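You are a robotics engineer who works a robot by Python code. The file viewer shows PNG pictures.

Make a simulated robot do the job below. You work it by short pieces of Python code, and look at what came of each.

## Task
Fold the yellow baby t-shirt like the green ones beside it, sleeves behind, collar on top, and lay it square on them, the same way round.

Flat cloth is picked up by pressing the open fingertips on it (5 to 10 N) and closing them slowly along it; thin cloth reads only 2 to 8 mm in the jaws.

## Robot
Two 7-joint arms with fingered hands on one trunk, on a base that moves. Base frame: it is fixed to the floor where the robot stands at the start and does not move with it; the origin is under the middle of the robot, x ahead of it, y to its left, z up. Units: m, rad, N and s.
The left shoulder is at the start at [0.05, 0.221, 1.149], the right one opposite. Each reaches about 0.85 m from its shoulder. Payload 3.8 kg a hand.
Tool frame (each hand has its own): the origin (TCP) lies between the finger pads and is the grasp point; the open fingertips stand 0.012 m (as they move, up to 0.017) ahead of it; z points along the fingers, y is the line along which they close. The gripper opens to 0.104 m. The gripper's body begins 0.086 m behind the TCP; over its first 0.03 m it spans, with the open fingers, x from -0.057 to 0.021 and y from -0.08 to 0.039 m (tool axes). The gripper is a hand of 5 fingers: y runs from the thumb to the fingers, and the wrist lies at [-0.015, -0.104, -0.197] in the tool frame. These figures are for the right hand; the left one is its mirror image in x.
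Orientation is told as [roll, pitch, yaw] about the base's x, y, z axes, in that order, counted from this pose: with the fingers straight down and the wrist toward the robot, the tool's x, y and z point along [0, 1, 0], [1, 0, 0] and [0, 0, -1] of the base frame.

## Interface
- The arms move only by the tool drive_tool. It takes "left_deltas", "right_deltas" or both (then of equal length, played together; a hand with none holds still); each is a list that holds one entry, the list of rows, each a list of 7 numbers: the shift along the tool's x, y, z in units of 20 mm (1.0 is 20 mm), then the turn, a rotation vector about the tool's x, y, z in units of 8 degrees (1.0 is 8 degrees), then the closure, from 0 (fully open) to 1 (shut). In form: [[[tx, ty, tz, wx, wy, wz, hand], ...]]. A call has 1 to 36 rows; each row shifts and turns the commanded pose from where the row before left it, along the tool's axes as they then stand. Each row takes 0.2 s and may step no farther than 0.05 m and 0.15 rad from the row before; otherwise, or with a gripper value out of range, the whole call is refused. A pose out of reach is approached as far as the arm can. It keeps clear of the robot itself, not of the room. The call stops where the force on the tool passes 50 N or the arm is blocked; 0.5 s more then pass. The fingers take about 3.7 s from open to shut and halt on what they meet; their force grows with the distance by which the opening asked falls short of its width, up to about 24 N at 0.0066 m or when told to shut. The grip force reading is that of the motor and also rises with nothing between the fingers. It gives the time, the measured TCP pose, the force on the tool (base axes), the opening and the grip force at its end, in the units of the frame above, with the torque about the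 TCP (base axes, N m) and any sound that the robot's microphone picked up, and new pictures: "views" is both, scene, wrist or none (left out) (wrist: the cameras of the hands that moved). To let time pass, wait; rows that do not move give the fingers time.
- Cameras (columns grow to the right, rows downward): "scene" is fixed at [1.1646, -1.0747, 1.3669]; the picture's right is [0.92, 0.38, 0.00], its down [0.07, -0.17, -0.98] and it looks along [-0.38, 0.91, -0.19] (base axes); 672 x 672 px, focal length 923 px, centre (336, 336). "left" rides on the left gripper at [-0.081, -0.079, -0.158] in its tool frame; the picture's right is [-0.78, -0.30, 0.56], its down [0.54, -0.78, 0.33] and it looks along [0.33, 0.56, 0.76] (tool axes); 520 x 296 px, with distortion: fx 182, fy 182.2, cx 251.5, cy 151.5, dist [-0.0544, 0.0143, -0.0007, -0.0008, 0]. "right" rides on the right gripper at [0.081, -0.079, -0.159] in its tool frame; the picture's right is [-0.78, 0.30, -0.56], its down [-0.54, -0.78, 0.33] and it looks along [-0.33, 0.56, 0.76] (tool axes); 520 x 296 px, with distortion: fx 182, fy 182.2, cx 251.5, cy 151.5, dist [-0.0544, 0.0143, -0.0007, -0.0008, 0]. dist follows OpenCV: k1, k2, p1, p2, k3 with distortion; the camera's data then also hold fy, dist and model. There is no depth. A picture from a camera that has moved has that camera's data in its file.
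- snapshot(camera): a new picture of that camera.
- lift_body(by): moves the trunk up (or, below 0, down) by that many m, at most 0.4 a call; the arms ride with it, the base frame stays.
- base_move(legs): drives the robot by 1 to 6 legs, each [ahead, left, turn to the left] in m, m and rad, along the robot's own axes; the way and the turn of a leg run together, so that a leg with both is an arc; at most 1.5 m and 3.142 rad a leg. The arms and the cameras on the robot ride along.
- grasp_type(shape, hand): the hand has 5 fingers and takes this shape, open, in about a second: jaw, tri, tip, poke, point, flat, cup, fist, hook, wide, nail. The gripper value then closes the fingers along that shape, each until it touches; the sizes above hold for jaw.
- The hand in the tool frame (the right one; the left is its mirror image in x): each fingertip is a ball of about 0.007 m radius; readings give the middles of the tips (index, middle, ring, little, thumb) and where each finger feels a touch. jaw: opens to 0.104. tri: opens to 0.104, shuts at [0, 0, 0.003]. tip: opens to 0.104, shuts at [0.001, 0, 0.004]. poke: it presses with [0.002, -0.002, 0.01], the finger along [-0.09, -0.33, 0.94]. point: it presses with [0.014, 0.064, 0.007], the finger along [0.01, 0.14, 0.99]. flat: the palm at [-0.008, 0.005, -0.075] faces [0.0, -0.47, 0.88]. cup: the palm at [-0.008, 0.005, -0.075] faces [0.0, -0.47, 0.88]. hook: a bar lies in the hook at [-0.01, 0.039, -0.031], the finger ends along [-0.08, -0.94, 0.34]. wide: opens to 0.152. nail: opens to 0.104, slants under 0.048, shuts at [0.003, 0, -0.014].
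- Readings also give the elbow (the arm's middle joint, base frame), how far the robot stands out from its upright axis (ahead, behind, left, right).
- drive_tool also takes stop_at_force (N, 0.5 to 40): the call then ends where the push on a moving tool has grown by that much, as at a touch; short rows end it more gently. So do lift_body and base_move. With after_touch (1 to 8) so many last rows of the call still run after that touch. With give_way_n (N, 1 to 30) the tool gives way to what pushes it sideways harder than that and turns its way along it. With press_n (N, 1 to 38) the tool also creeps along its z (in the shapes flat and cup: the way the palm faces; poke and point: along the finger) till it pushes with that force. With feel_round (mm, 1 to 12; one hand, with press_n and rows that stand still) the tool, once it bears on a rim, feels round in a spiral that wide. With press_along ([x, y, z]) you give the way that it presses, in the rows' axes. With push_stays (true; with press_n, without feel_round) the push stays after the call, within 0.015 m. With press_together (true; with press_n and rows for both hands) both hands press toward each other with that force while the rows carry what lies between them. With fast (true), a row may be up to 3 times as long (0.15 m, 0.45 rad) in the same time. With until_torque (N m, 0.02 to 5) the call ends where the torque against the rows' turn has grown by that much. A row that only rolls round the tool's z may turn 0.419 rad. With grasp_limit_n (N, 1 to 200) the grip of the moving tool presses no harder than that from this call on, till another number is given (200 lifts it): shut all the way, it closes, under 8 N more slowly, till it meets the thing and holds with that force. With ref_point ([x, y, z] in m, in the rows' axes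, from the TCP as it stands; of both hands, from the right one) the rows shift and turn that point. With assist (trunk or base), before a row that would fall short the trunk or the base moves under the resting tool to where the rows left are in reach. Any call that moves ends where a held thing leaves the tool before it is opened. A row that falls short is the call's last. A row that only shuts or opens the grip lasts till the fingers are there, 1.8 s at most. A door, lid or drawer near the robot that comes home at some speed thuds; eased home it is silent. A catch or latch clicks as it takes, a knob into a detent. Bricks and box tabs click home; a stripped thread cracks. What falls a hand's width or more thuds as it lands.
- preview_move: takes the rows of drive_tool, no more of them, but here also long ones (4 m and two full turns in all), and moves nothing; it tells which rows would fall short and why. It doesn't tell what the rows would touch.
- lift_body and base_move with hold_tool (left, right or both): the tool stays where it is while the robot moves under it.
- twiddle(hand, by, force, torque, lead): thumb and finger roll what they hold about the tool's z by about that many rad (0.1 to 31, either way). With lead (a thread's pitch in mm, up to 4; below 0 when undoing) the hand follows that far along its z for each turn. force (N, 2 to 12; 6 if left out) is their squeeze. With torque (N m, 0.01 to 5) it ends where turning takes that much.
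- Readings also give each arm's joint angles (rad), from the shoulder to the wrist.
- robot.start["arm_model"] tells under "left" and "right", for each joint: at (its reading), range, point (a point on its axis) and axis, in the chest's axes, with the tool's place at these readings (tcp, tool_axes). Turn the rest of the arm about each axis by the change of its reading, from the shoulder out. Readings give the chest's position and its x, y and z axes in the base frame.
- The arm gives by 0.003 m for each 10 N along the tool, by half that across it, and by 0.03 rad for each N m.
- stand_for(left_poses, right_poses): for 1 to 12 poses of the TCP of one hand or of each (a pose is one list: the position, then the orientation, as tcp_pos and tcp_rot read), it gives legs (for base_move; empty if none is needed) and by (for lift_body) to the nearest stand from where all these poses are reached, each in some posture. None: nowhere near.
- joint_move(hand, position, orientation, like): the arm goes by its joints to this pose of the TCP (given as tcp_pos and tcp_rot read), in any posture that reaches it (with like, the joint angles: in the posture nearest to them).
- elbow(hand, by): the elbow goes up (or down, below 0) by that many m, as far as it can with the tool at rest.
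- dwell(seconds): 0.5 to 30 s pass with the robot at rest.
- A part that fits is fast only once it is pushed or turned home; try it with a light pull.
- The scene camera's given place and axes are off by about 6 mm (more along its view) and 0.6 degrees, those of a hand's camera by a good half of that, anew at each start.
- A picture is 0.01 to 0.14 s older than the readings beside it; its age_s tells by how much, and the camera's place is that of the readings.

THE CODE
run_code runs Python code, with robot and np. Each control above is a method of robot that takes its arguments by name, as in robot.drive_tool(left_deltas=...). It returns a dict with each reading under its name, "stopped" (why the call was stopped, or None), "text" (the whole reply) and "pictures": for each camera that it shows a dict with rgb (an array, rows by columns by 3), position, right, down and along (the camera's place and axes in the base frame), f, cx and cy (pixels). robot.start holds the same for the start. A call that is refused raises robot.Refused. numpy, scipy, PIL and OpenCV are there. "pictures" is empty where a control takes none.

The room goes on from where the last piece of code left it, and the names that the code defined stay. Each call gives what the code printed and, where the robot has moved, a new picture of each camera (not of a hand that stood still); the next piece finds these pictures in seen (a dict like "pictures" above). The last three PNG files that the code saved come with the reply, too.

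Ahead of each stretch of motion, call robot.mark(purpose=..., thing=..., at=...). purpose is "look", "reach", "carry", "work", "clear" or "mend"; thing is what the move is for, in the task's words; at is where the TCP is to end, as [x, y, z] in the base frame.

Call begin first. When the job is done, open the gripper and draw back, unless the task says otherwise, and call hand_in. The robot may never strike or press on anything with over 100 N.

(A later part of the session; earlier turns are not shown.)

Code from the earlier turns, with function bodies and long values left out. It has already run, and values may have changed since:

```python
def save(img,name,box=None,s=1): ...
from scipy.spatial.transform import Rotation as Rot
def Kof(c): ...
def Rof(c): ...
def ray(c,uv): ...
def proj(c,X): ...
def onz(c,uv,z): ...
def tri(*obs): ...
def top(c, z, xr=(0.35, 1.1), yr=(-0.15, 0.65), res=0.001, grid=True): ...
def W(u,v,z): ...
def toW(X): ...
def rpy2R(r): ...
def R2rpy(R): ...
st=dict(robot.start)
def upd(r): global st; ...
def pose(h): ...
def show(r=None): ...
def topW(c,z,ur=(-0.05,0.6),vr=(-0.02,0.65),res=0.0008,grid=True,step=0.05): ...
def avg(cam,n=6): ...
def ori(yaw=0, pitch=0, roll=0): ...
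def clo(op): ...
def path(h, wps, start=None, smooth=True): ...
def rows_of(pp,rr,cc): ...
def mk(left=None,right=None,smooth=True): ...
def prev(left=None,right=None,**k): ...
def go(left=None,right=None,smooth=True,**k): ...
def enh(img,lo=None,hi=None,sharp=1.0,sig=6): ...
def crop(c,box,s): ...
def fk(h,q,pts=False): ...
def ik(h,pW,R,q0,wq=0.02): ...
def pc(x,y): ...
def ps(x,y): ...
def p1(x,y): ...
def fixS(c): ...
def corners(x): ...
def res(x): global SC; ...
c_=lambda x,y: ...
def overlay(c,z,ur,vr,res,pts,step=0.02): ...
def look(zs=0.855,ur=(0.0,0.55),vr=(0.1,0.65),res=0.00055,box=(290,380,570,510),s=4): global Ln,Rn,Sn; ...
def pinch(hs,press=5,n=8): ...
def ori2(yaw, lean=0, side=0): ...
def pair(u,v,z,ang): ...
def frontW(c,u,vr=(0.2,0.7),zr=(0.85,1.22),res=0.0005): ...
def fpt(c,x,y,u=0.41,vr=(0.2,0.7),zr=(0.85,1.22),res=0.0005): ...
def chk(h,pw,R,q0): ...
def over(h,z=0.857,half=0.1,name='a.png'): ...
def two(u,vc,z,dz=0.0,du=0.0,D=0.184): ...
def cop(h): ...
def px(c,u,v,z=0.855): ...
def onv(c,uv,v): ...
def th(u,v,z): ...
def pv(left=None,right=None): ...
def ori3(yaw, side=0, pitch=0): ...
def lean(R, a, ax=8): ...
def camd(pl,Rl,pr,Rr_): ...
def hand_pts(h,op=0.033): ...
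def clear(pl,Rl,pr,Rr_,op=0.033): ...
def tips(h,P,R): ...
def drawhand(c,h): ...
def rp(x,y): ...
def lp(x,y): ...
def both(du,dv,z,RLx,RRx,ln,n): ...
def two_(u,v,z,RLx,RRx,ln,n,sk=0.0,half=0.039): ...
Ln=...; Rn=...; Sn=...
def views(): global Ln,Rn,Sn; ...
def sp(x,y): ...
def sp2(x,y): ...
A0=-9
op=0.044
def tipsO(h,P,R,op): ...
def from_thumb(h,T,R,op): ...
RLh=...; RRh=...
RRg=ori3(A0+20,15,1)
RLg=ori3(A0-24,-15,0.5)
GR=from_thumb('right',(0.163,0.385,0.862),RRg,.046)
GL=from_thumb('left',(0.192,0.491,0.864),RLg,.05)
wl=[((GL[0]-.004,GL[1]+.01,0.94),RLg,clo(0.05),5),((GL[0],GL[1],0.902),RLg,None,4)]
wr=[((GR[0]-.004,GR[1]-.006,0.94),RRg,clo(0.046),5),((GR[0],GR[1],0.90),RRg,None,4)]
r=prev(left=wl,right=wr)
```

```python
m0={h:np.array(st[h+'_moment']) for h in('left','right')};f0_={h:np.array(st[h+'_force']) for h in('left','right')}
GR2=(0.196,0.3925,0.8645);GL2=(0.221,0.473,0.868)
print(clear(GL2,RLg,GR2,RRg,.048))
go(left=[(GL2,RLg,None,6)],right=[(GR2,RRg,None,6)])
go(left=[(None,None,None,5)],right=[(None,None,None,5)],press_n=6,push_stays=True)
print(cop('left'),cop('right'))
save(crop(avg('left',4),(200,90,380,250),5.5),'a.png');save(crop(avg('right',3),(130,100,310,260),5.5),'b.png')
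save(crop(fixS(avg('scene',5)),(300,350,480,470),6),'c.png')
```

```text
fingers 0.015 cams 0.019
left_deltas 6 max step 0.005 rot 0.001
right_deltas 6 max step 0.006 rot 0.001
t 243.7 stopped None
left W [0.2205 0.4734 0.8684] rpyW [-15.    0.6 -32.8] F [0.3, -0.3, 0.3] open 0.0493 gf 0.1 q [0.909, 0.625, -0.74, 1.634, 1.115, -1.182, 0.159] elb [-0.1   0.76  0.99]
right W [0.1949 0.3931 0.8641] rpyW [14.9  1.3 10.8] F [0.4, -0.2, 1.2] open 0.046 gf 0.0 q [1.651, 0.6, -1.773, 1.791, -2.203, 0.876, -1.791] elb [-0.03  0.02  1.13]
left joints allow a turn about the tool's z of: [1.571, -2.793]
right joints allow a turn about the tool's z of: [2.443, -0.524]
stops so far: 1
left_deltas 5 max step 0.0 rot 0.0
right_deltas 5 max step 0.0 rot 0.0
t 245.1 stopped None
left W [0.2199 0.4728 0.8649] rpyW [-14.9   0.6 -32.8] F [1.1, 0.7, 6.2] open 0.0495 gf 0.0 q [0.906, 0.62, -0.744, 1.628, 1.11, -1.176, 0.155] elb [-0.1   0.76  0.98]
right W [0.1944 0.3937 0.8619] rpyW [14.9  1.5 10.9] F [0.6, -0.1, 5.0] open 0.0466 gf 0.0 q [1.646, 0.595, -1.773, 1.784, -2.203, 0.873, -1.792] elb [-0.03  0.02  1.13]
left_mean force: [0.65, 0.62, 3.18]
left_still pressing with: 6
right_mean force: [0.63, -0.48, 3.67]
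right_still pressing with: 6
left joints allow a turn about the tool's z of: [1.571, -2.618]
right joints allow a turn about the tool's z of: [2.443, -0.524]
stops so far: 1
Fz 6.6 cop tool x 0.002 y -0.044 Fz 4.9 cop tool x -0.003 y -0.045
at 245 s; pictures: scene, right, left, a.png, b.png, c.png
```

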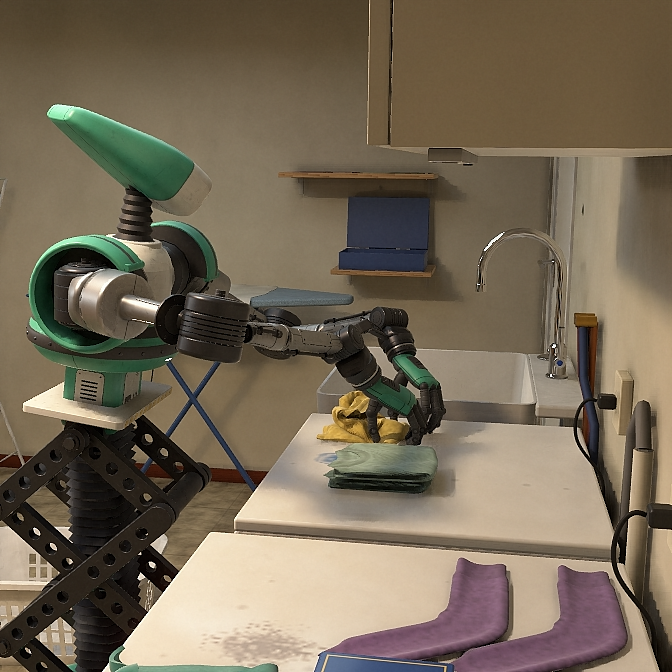

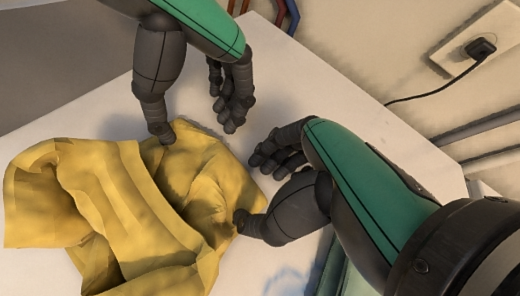

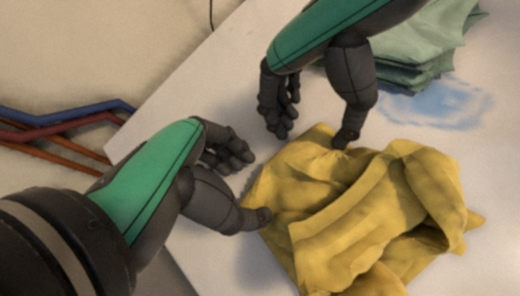

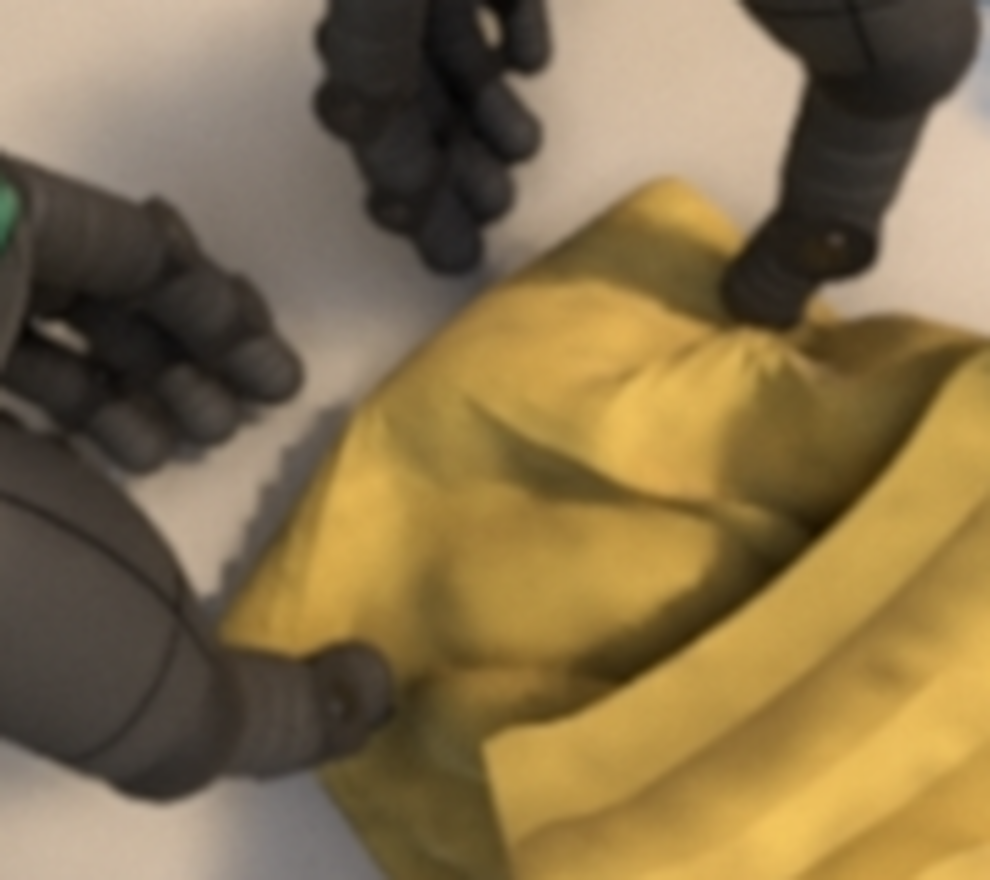

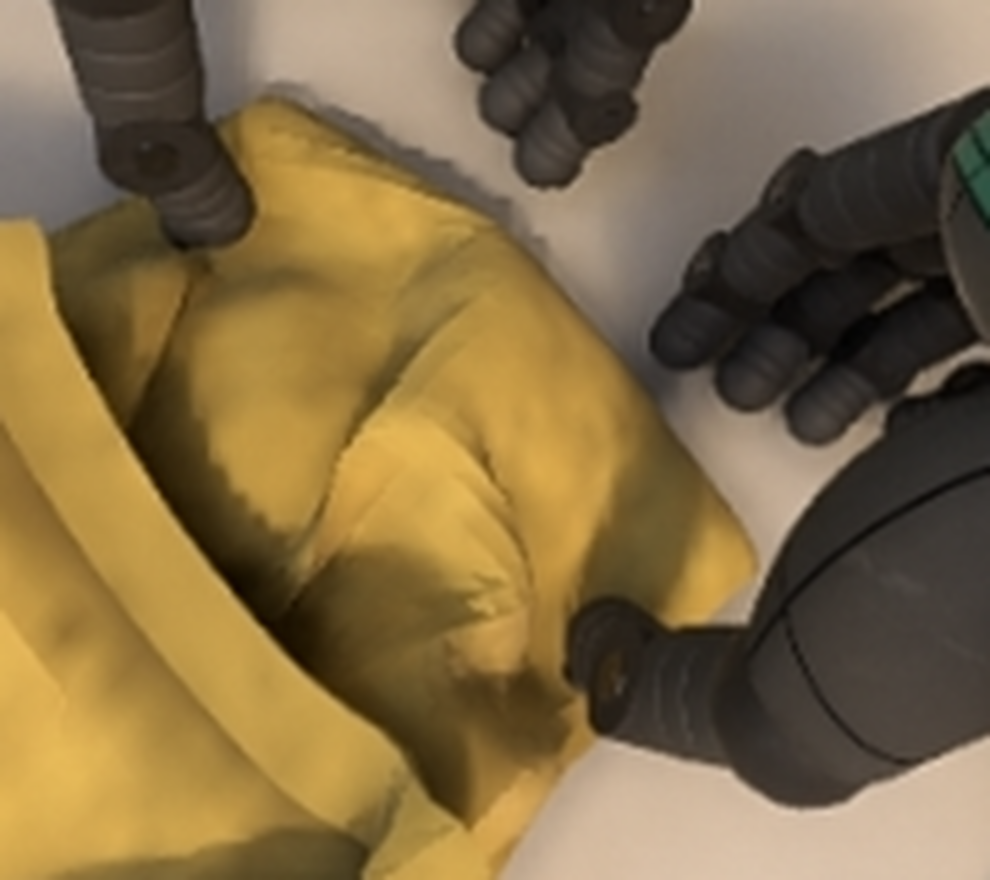

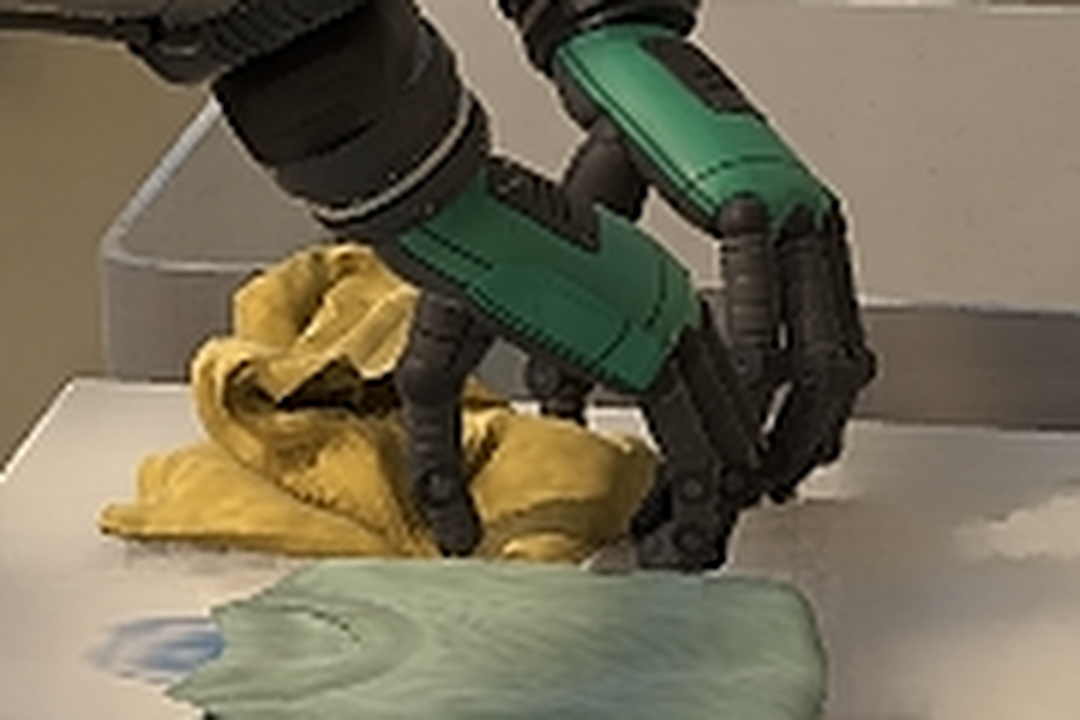

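```python
pl_=toW(pose('left')[0]);pr_=toW(pose('right')[0])
wl=[((pl_[0]-.0168,pl_[1]+.0109,pl_[2]),None,0.93,8),(None,None,1.0,1),(None,None,1.0,2)]
wr=[((pr_[0]-.0187,pr_[1]-.0036,pr_[2]),None,0.93,8),(None,None,1.0,1),(None,None,1.0,2)]
go(left=wl,right=wr,smooth=False,press_n=4)
save(crop(avg('left',4),(200,90,380,250),5.5),'a.png');save(crop(avg('right',3),(130,100,310,260),5.5),'b.png')
save(crop(fixS(avg('scene',5)),(300,350,480,470),6),'c.png')
```

```text
left_deltas 11 max step 0.003 rot 0.0
right_deltas 11 max step 0.002 rot 0.0
t 249.0 stopped None
left W [0.2025 0.482  0.8637] rpyW [-15.    0.3 -32.8] F [0.9, -0.9, 4.4] open 0.0015 gf 24.4 q [0.853, 0.681, -0.723, 1.716, 1.119, -1.168, 0.176] elb [-0.12  0.77  0.98]
right W [0.1758 0.3904 0.8644] rpyW [15.2  1.1 10.8] F [0.6, 1.0, 4.8] open 0.0 gf 23.5 q [1.644, 0.639, -1.773, 1.871, -2.248, 0.895, -1.74] elb [-0.04  0.01  1.13]
left_mean force: [1.06, -1.13, 4.19]
right_mean force: [0.49, 1.4, 4.68]
left joints allow a turn about the tool's z of: [1.92, -2.967]
right joints allow a turn about the tool's z of: [3.316, -0.524]
stops so far: 1
at 249 s; pictures: scene, right, left, a.png, b.png, c.png
```

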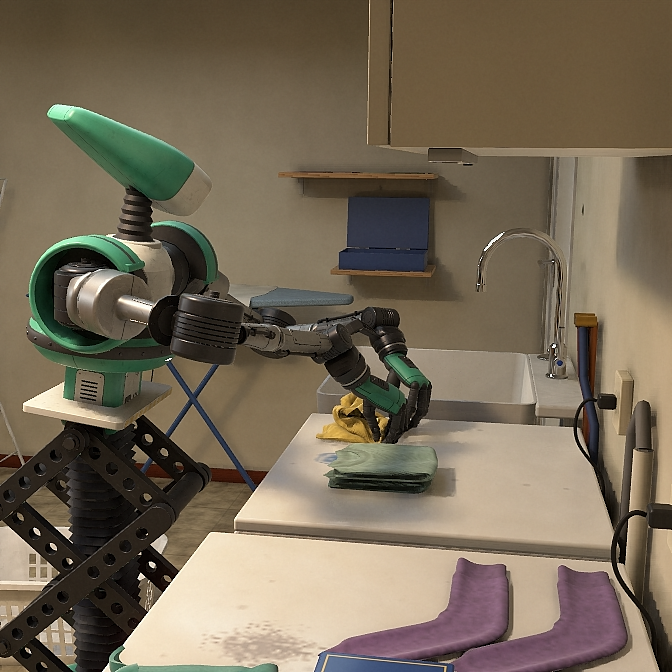

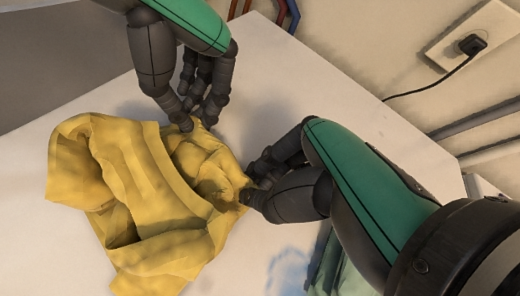

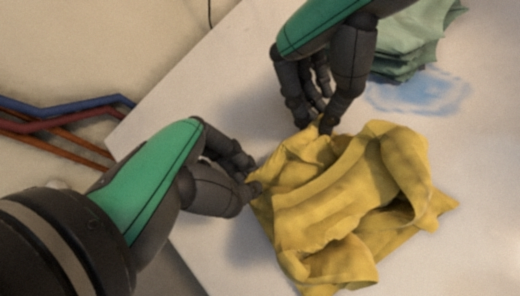

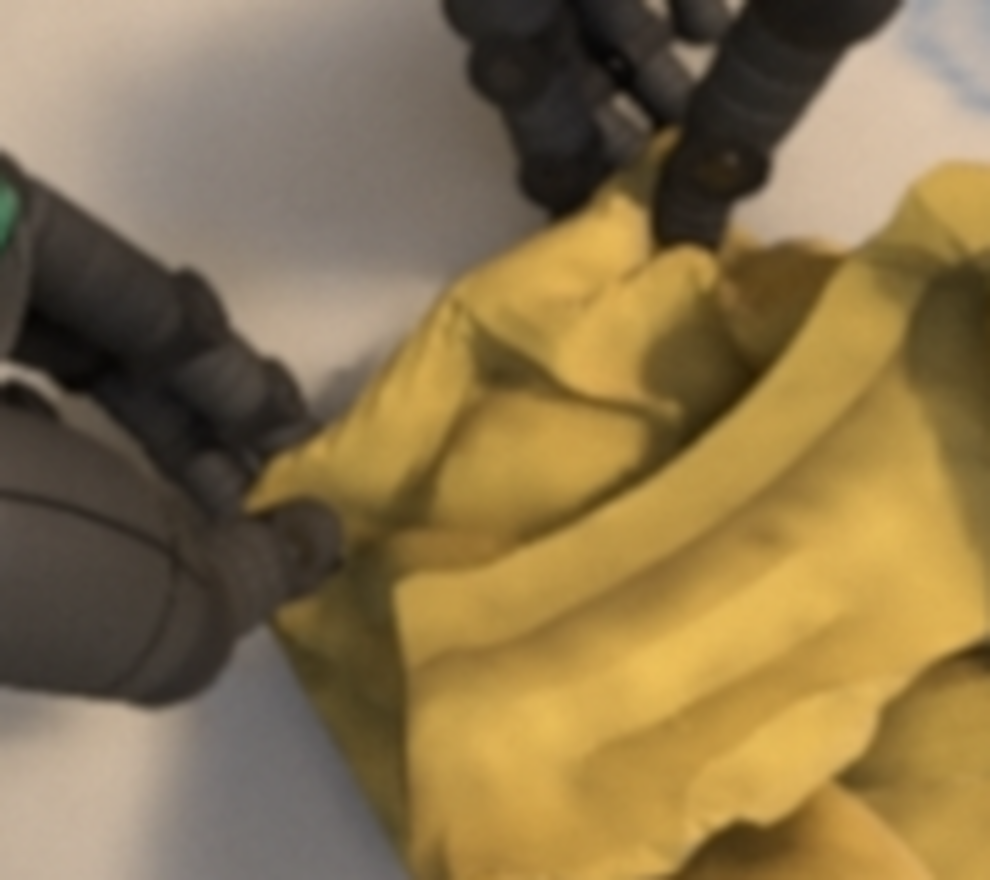

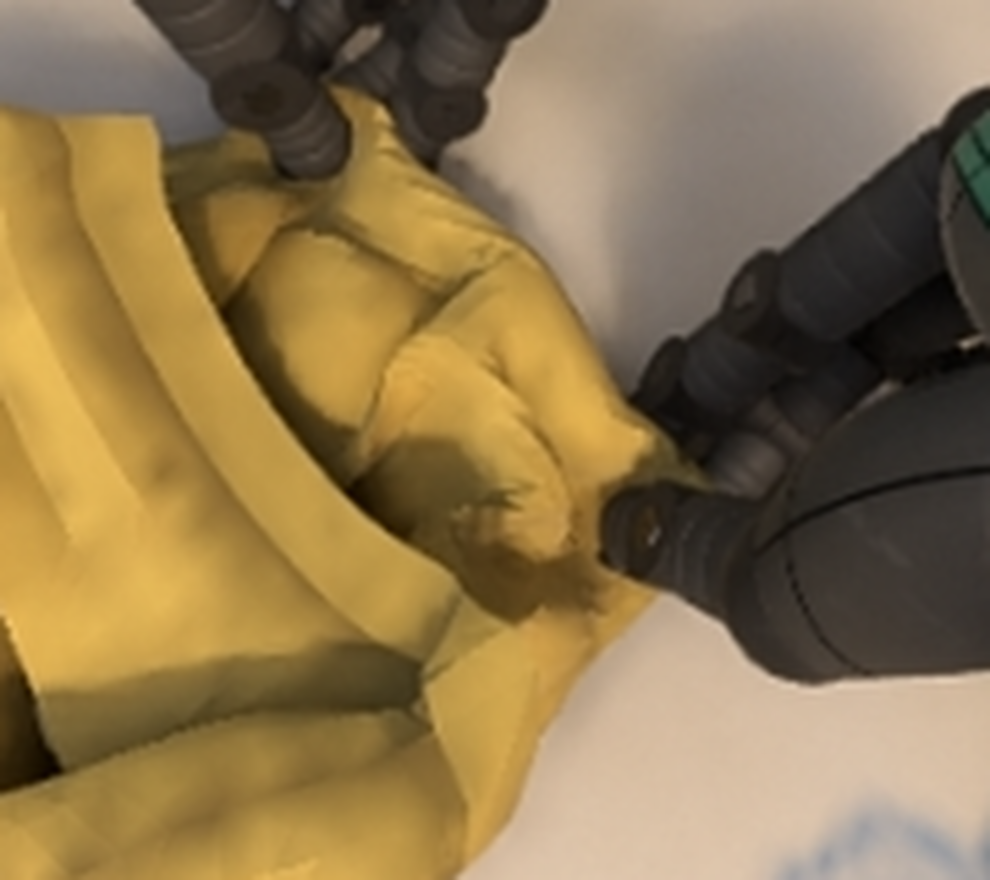

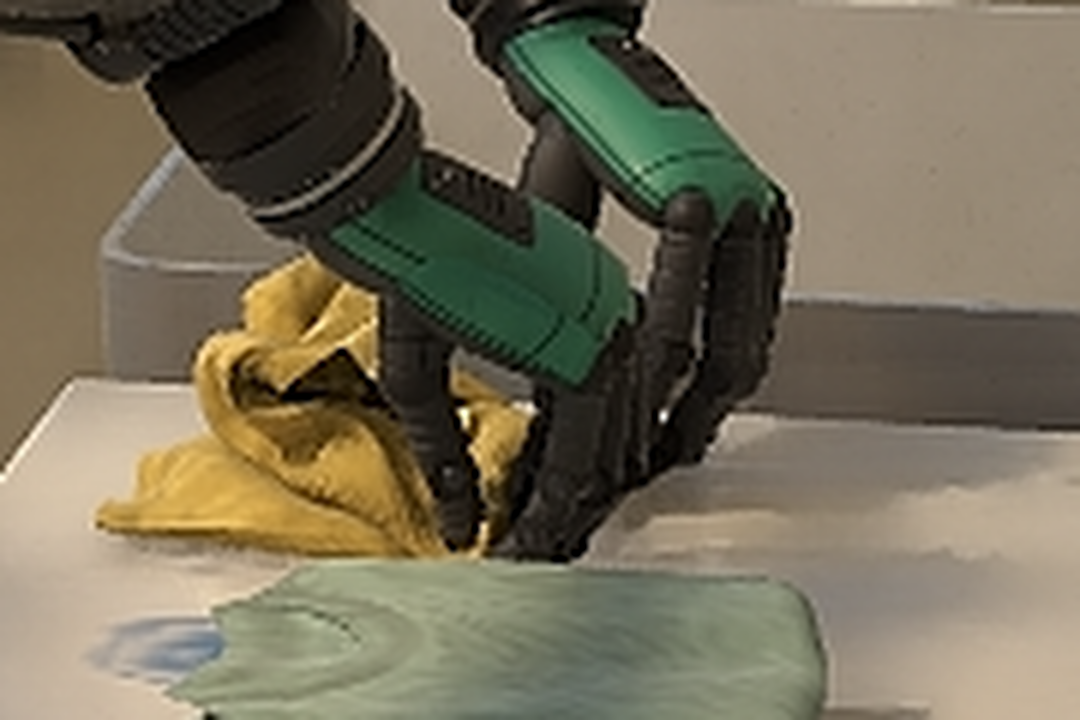

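```python
robot.mark(purpose='carry',thing='folded yellow t-shirt onto the green stack',at=W(0.25,0.209,0.912).tolist())
PL=toW(pose('left')[0]);PR=toW(pose('right')[0]);print(PL-PR)
C0=(PL+PR)/2;D0=(PL-PR)/2;D0[2]=0.0005;bias=np.array([0.004,-0.001,0])   # left arm reads this much off the right
RLg=pose('left')[1];RRg=pose('right')[1]
def hold(c,rot,n,ln=0,spread=0.0):
    Z=Rot.from_euler('z',rot,degrees=True);d=Z.apply(D0-bias);d=d*(1+spread/np.linalg.norm(d))+bias;c=np.array(c)
    return (tuple(c+d),lean(Z.as_matrix()@RLg,ln,0),None,n),(tuple(c-d),lean(Z.as_matrix()@RRg,ln,0),None,n)
s=[hold(C0+[0,0,.02],0,3),hold(C0+[-.012,0,.065],3,5,2)]
r=prev(left=[a for a,b in s],right=[b for a,b in s])
def views2(box=(290,320,490,490)):
    global Rn,Ln,Sn
    Rn=avg('right',3);Ln=avg('left',4);Sn=fixS(avg('scene',5))
    save(crop(Ln,(180,70,440,296),4),'a.png');save(crop(Rn,(70,70,330,296),4),'b.png');save(crop(Sn,box,5.5),'c.png')
if 'every row is in reach' in r['text']:
    go(left=[a for a,b in s],right=[b for a,b in s]);views2()
```

```text
[ 0.02669265  0.09154667 -0.0007    ]
left_deltas 8 max step 0.011 rot 0.013
right_deltas 8 max step 0.011 rot 0.013
every row is in reach
left fingertips at the last pose, as now bent (base frame): [[0.632, 0.581, 0.924], [0.634, 0.599, 0.92], [0.634, 0.616, 0.919], [0.641, 0.632, 0.928], [0.618, 0.59, 0.925]]
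right fingertips at the last pose, as now bent (base frame): [[0.627, 0.505, 0.922], [0.634, 0.487, 0.918], [0.635, 0.471, 0.919], [0.644, 0.456, 0.927], [0.613, 0.492, 0.923]]
left_deltas 8 max step 0.011 rot 0.013
right_deltas 8 max step 0.011 rot 0.013
t 251.2 stopped None
left W [0.1886 0.4826 0.9267] rpyW [-14.1  -1.3 -29.7] F [0.4, -0.7, -0.4] open 0.0 gf 23.8 q [0.897, 0.731, -0.668, 1.874, 1.103, -1.264, 0.332] elb [-0.11  0.79  1.  ]
right W [0.166  0.3896 0.9266] rpyW [14.5 -0.7 14. ] F [0.0, 0.9, -0.1] open 0.0 gf 24.3 q [1.745, 0.691, -1.712, 1.967, -2.133, 0.958, -1.826] elb [-0.05 -0.    1.15]
left joints allow a turn about the tool's z of: [2.967, -2.967]
right joints allow a turn about the tool's z of: [5.411, -0.698]
stops so far: 1
at 252 s; pictures: scene, right, left, a.png, b.png, c.png
```

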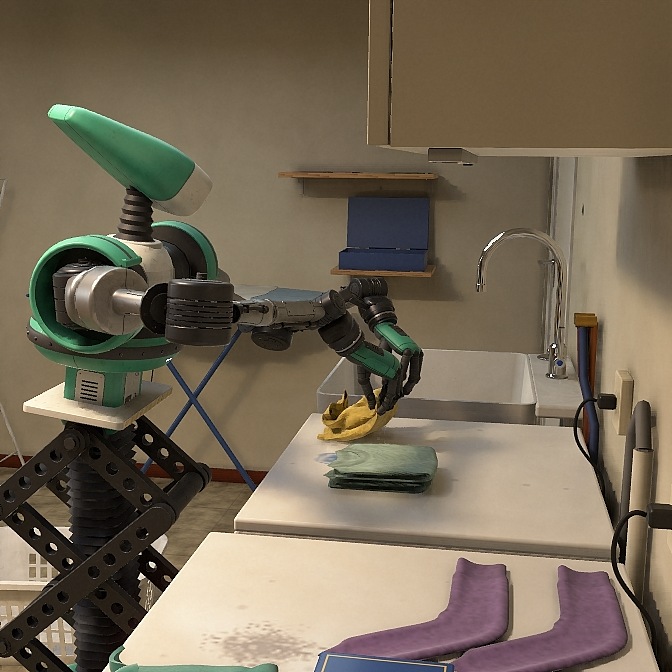

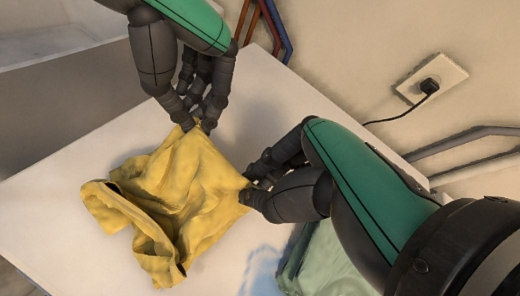

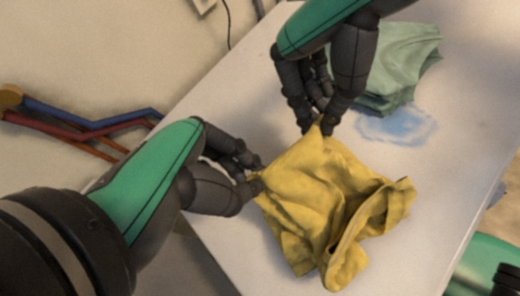

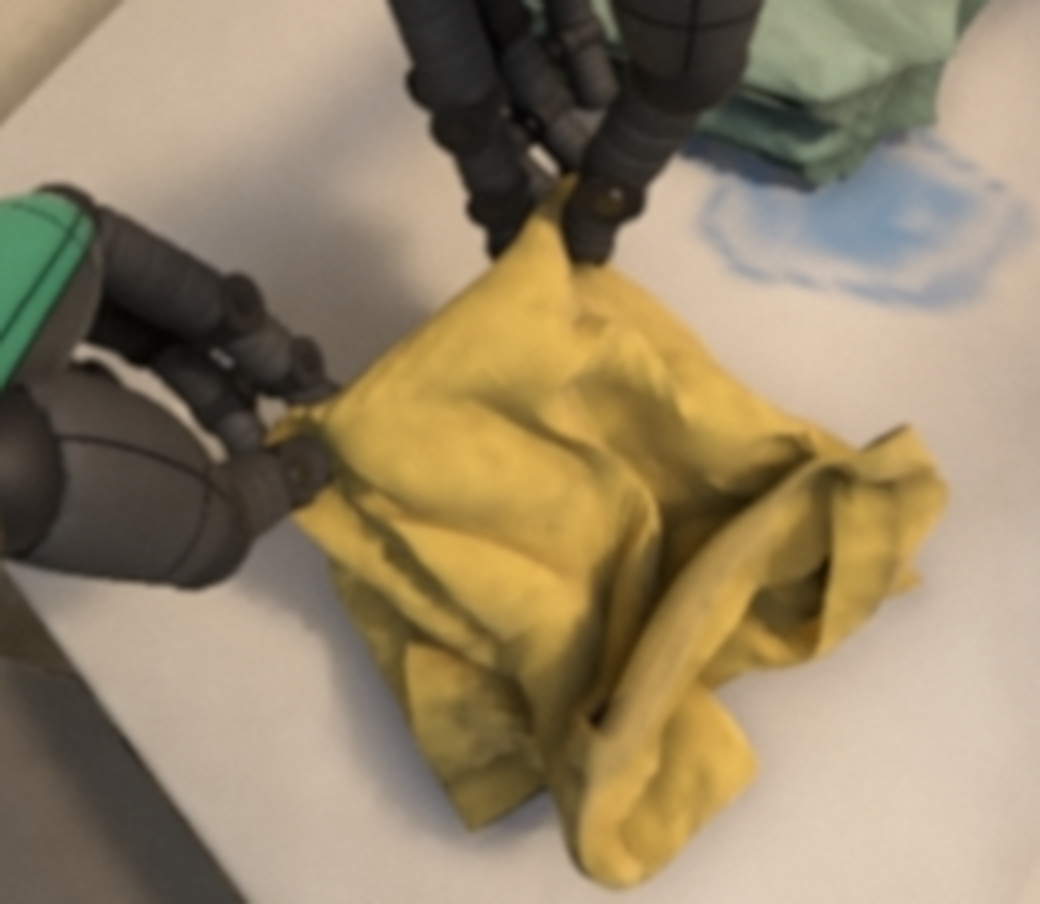

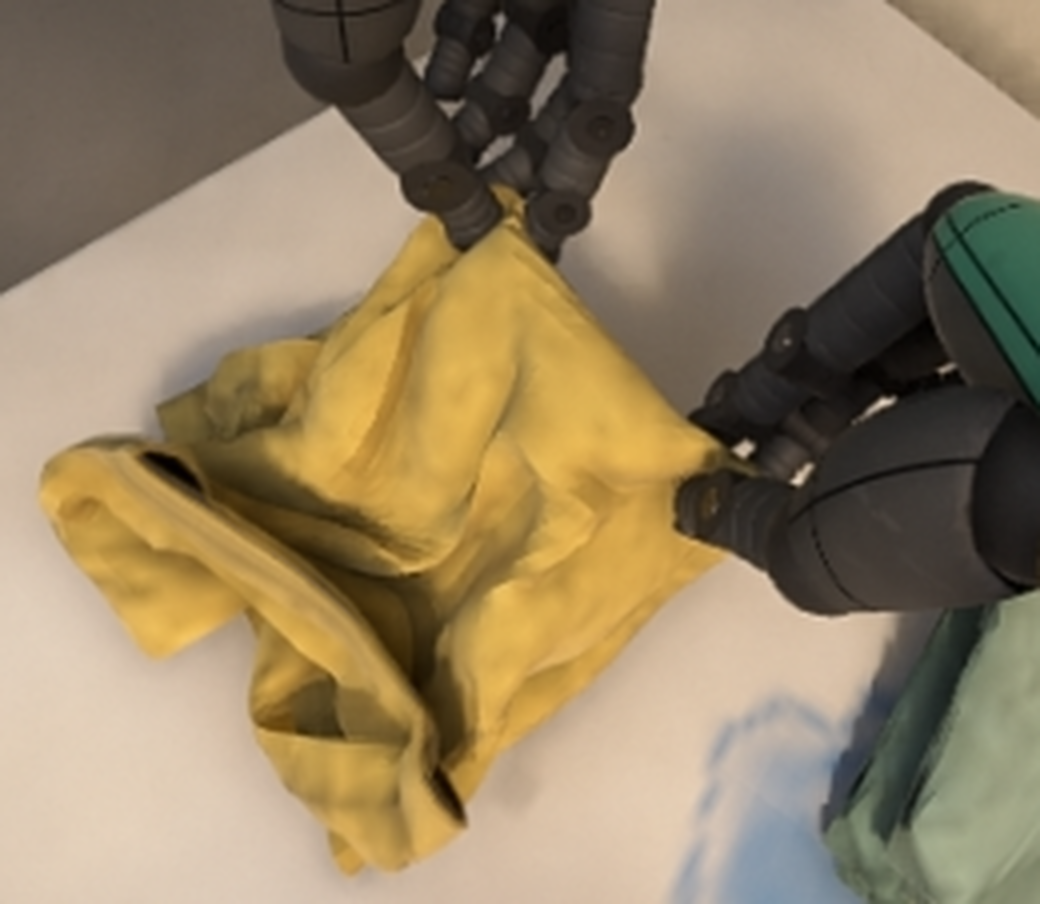

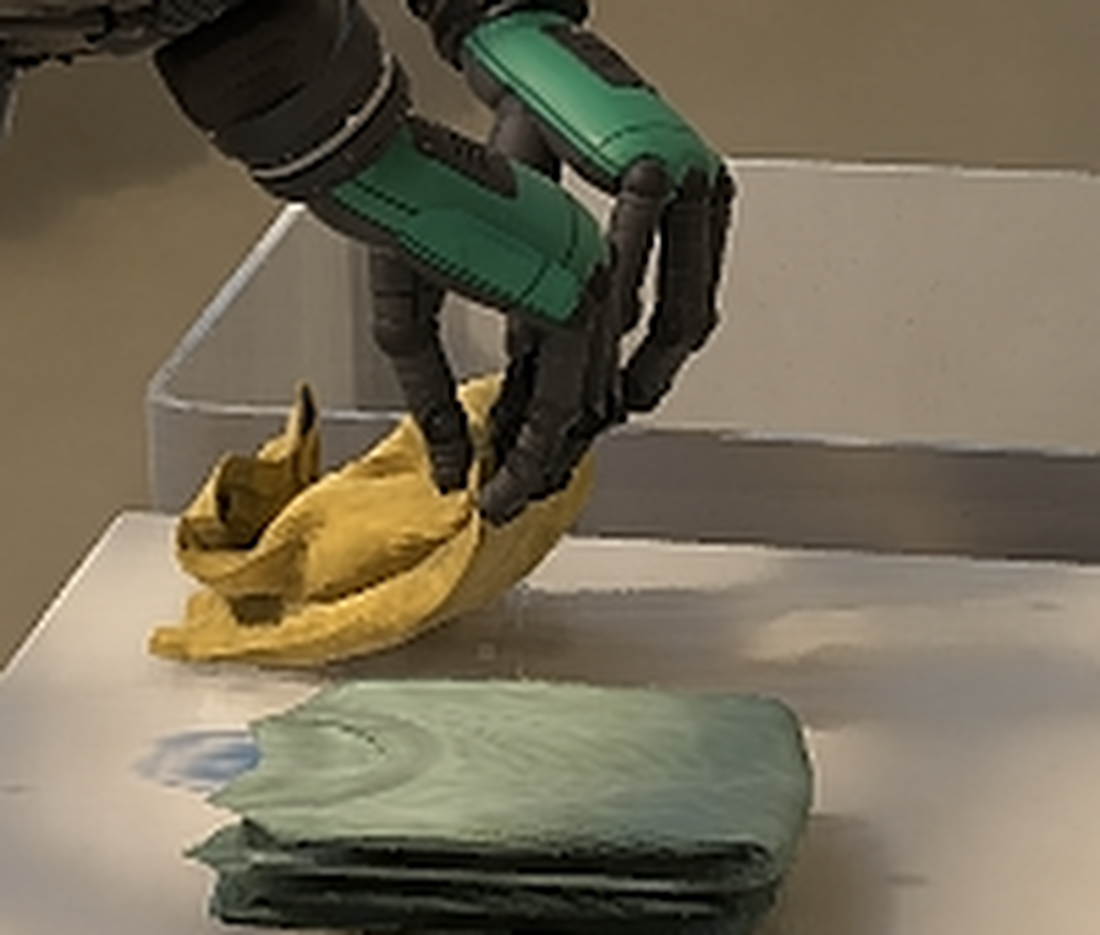

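```python
s=[hold((0.155,0.435,0.985),7,6,2),hold((0.135,0.425,1.045),11,7,2)]
print([np.round(a[0],3) for a in s[-1]])
r=prev(left=[a for a,b in s],right=[b for a,b in s])
if 'every row is in reach' in r['text']:
    go(left=[a for a,b in s],right=[b for a,b in s]);views2((280,290,480,480))
```

```text
[array([0.139, 0.472, 1.045]), array([0.131, 0.378, 1.044])]
left_deltas 13 max step 0.011 rot 0.012
right_deltas 13 max step 0.011 rot 0.011
every row is in reach
left fingertips at the last pose, as now bent (base frame): [[0.584, 0.554, 1.044], [0.586, 0.576, 1.04], [0.584, 0.595, 1.038], [0.588, 0.611, 1.047], [0.574, 0.566, 1.045]]
right fingertips at the last pose, as now bent (base frame): [[0.592, 0.487, 1.042], [0.602, 0.47, 1.036], [0.606, 0.454, 1.037], [0.617, 0.44, 1.045], [0.582, 0.472, 1.041]]
left_deltas 13 max step 0.011 rot 0.012
right_deltas 13 max step 0.011 rot 0.011
t 254.7 stopped None
left W [0.1396 0.4715 1.0455] rpyW [-14.   -1.3 -21.9] F [0.4, -0.3, -0.5] open 0.0 gf 23.8 q [1.089, 0.73, -0.595, 2.096, 1.134, -1.562, 0.688] elb [-0.09  0.79  1.04]
right W [0.1313 0.3787 1.0445] rpyW [14.4 -1.1 21.5] F [0.4, -0.1, -0.1] open 0.0 gf 24.1 q [1.939, 0.792, -1.564, 2.058, -1.77, 1.068, -2.068] elb [-0.07 -0.02  1.2 ]
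left joints allow a turn about the tool's z of: [3.316, -2.793]
right joints allow a turn about the tool's z of: [5.76, -0.524]
stops so far: 1
at 255 s; pictures: scene, right, left, a.png, b.png, c.png
```

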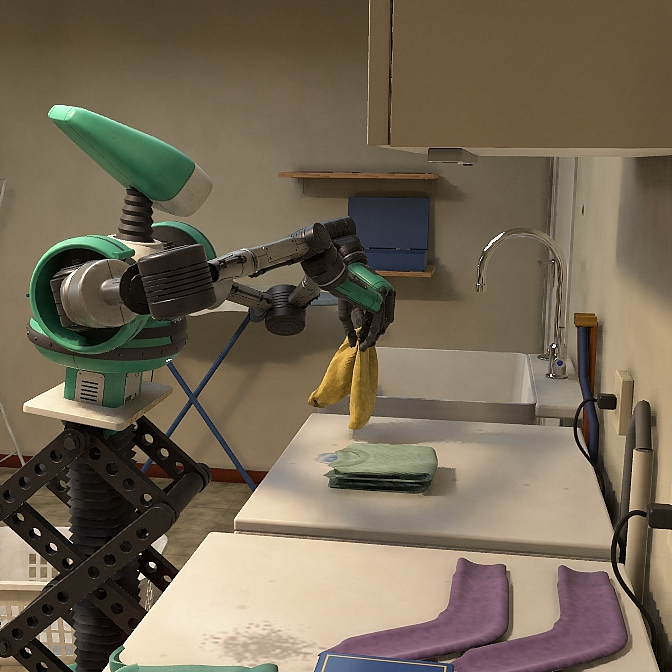

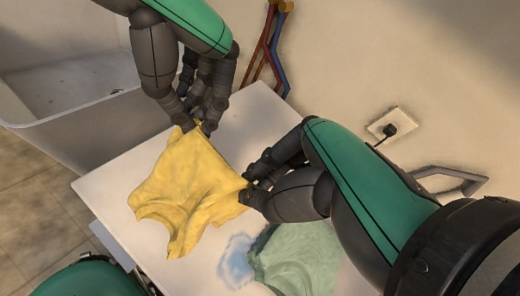

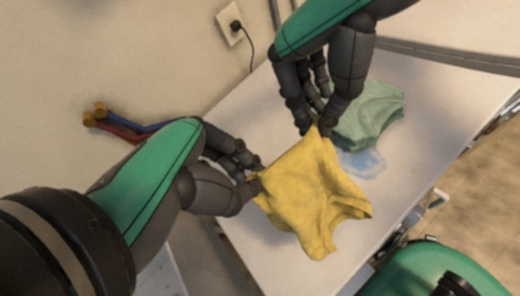

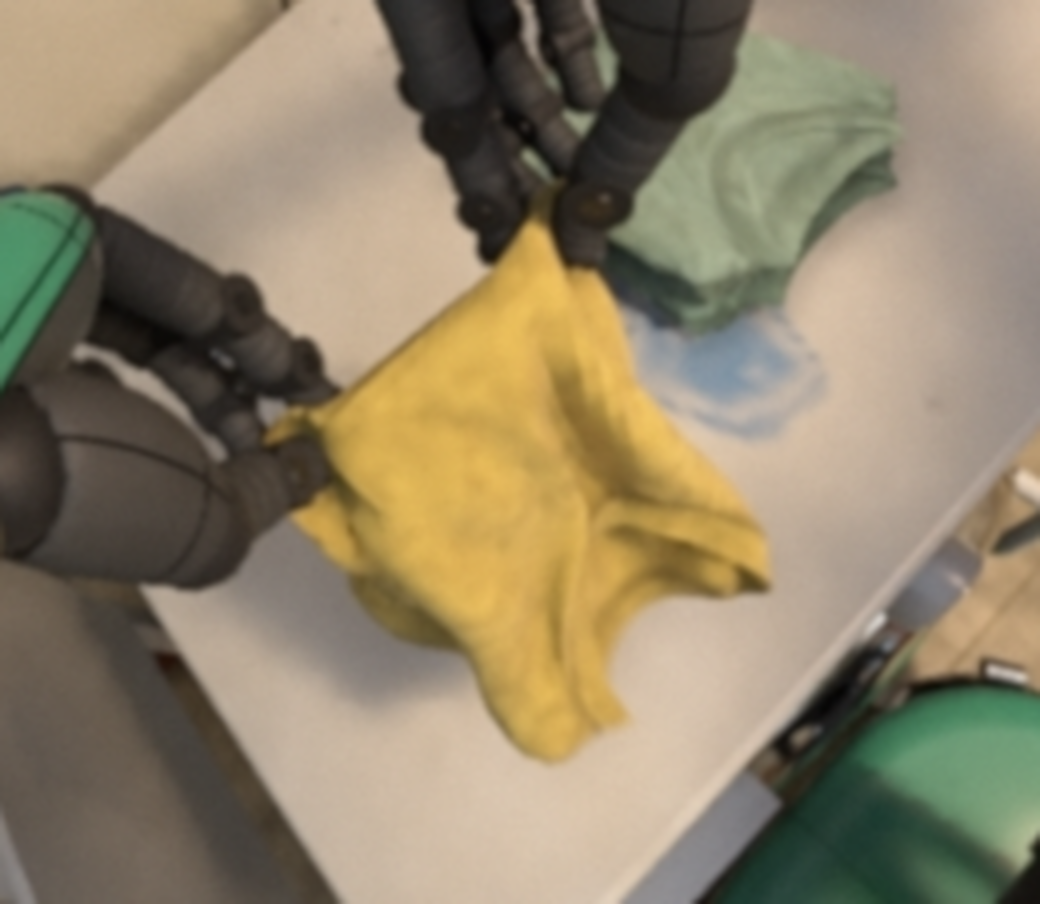

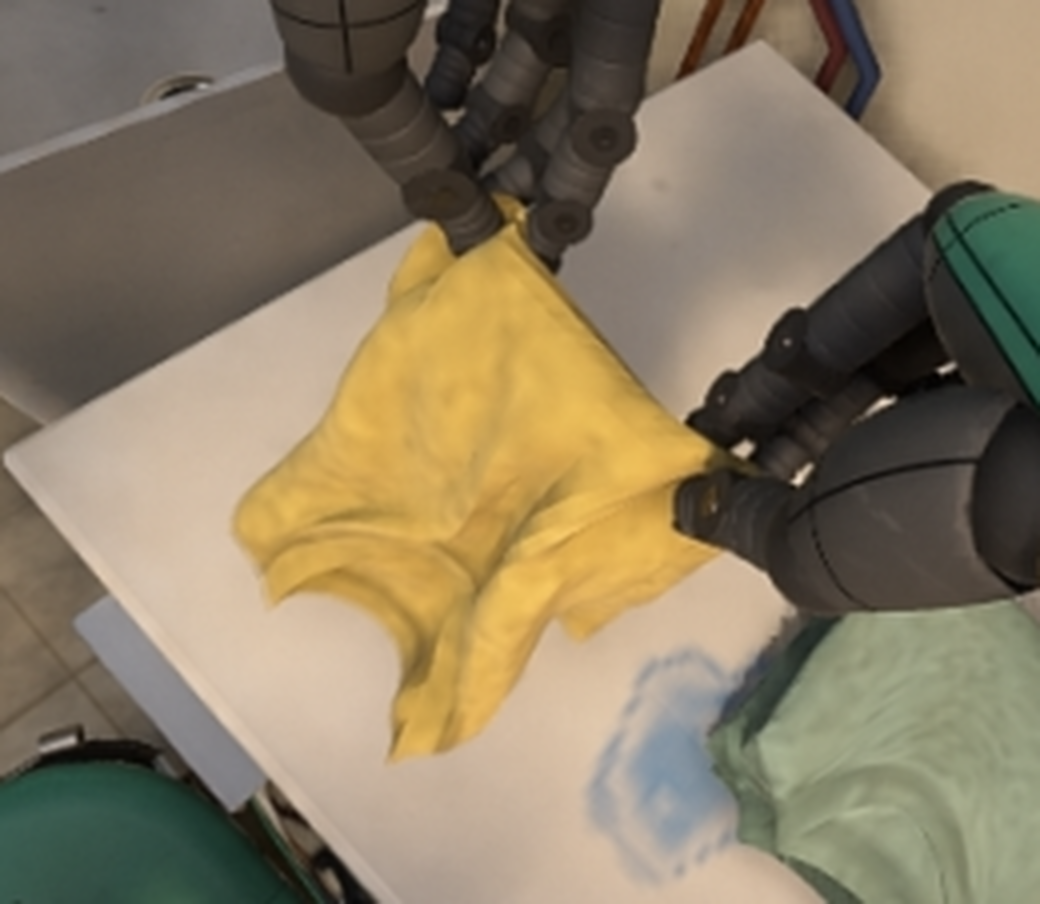

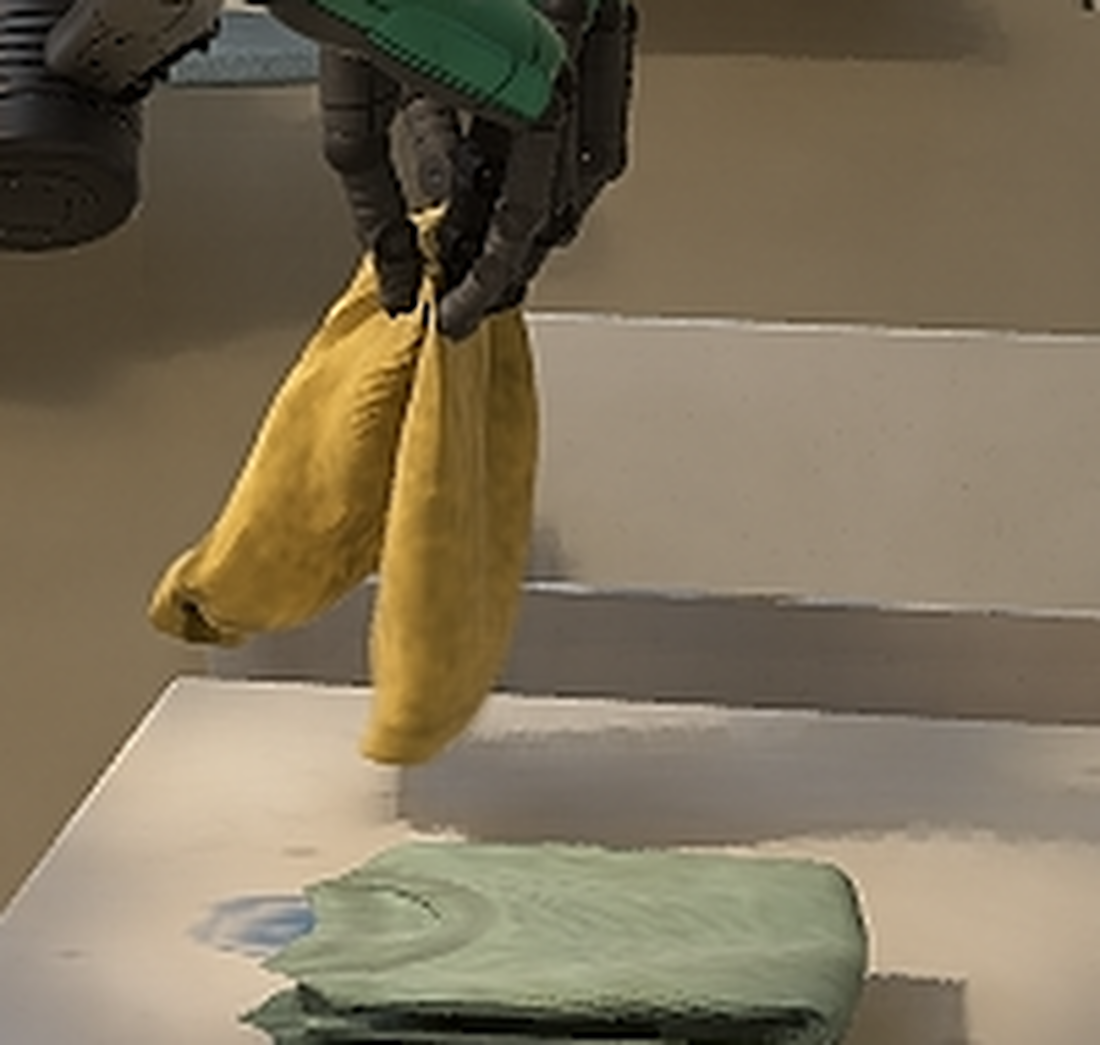

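```python
def rp(x,y): return (70+x/4,70+y/4)
def lp(x,y): return (180+x/4,70+y/4)
def sp(x,y): return (280+x/5.5,290+y/5.5)
for n,o in (('tipL',[(Rn,rp(272,605)),(Ln,lp(627,718))]),('tipR',[(Rn,rp(390,760)),(Ln,lp(770,588)),(Sn,sp(190,635))]),('tipR RL',[(Rn,rp(390,760)),(Ln,lp(770,588))]),('shL',[(Rn,rp(235,520)),(Ln,lp(550,760))]),('hemR',[(Rn,rp(582,640)),(Sn,sp(368,757))]),('hemR2',[(Rn,rp(582,640)),(Sn,sp(420,762))]),('neck',[(Rn,rp(470,585)),(Ln,lp(595,520))])):
    X,e=tri(*o);print(n,toW(X).round(3),e)
print(onv(Sn,sp(400,765),0.38),onv(Sn,sp(490,695),0.48),onv(Sn,sp(538,420),0.47),onv(Sn,sp(430,300),0.378),onv(Sn,sp(430,210),0.475))
print(onv(Sn,sp(262,965),0.165),onv(Sn,sp(305,888),0.25),onv(Sn,sp(866,920),0.2))
save(np.hstack([frontW(Ln,0.11,(0.3,0.55),(0.85,1.08),0.00035),frontW(Rn,0.11,(0.3,0.55),(0.85,1.08),0.00035)]),'a.png')
```

```text
tipL [0.042 0.452 0.918] [0.0048, 0.0048]
tipR [0.041 0.387 0.917] [0.009, 0.0008, 0.0088]
tipR RL [0.037 0.386 0.919] [0.0046, 0.0046]
shL [0.05  0.481 0.93 ] [0.0044, 0.0044]
hemR [0.112 0.364 0.884] [0.0029, 0.0029]
hemR2 [0.121 0.365 0.88 ] [0.0113, 0.0113]
neck [0.09  0.409 0.93 ] [0.0049, 0.0049]
[0.123 0.38  0.877] [0.142 0.48  0.875] [0.158 0.47  0.978] [0.131 0.378 1.038] [0.118 0.475 1.051]
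[0.112 0.165 0.877] [0.112 0.25  0.874] [0.289 0.2   0.891]
at 255 s; pictures: a.png
```

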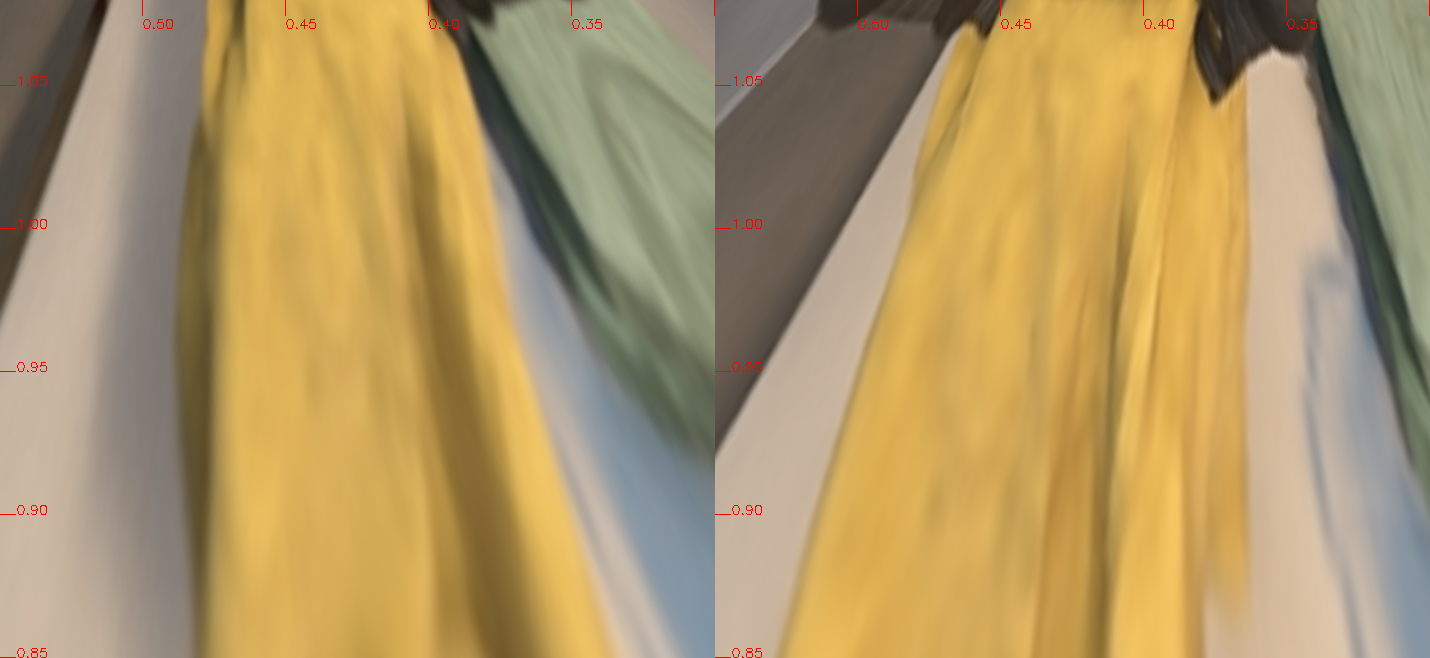

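```python
s=[hold((0.127,0.37,1.06),11,5,2),hold((0.119,0.25,1.062),11,7,2),hold((0.118,0.208,1.055),11,6,2)]
print([np.round(a[0],3) for a in s[-1]])
s_all=s+[hold((0.164,0.208,1.01),11,4,3),hold((0.203,0.208,0.98),11,4,5),hold((0.236,0.208,0.947),11,4,5),hold((0.263,0.208,0.912),11,4,5)]
print(pv([a for a,b in s_all],[b for a,b in s_all]))
r=prev(left=[a for a,b in s],right=[b for a,b in s])
if 'every row is in reach' in r['text']:
    go(left=[a for a,b in s],right=[b for a,b in s]);views2((290,310,490,510))
```

```text
[array([0.122, 0.255, 1.055]), array([0.114, 0.161, 1.054])]
every row is in reach
left_deltas 18 max step 0.02 rot 0.001
right_deltas 18 max step 0.02 rot 0.001
every row is in reach
left fingertips at the last pose, as now bent (base frame): [[0.616, 0.339, 1.055], [0.618, 0.361, 1.051], [0.616, 0.38, 1.048], [0.619, 0.396, 1.057], [0.606, 0.351, 1.056]]
right fingertips at the last pose, as now bent (base frame): [[0.624, 0.271, 1.052], [0.635, 0.255, 1.046], [0.639, 0.238, 1.047], [0.65, 0.224, 1.055], [0.614, 0.256, 1.051]]
left_deltas 18 max step 0.02 rot 0.001
right_deltas 18 max step 0.02 rot 0.001
t 260.7 stopped None
left W [0.1222 0.2547 1.0559] rpyW [-14.4  -1.7 -21.9] F [0.4, -0.6, -0.7] open 0.0 gf 23.9 q [1.398, 0.187, -1.007, 1.827, 0.873, -1.578, 1.051] elb [-0.01  0.63  1.08]
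right W [0.114  0.1607 1.0537] rpyW [14.5 -0.2 22.2] F [0.3, 0.5, 0.0] open 0.0 gf 24.0 q [1.895, 1.431, -1.48, 2.115, -1.401, 1.101, -2.74] elb [-0.22 -0.12  1.16]
left joints allow a turn about the tool's z of: [2.443, -2.094]
right joints allow a turn about the tool's z of: [5.934, -0.175]
stops so far: 1
at 261 s; pictures: scene, right, left, a.png, b.png, c.png
```

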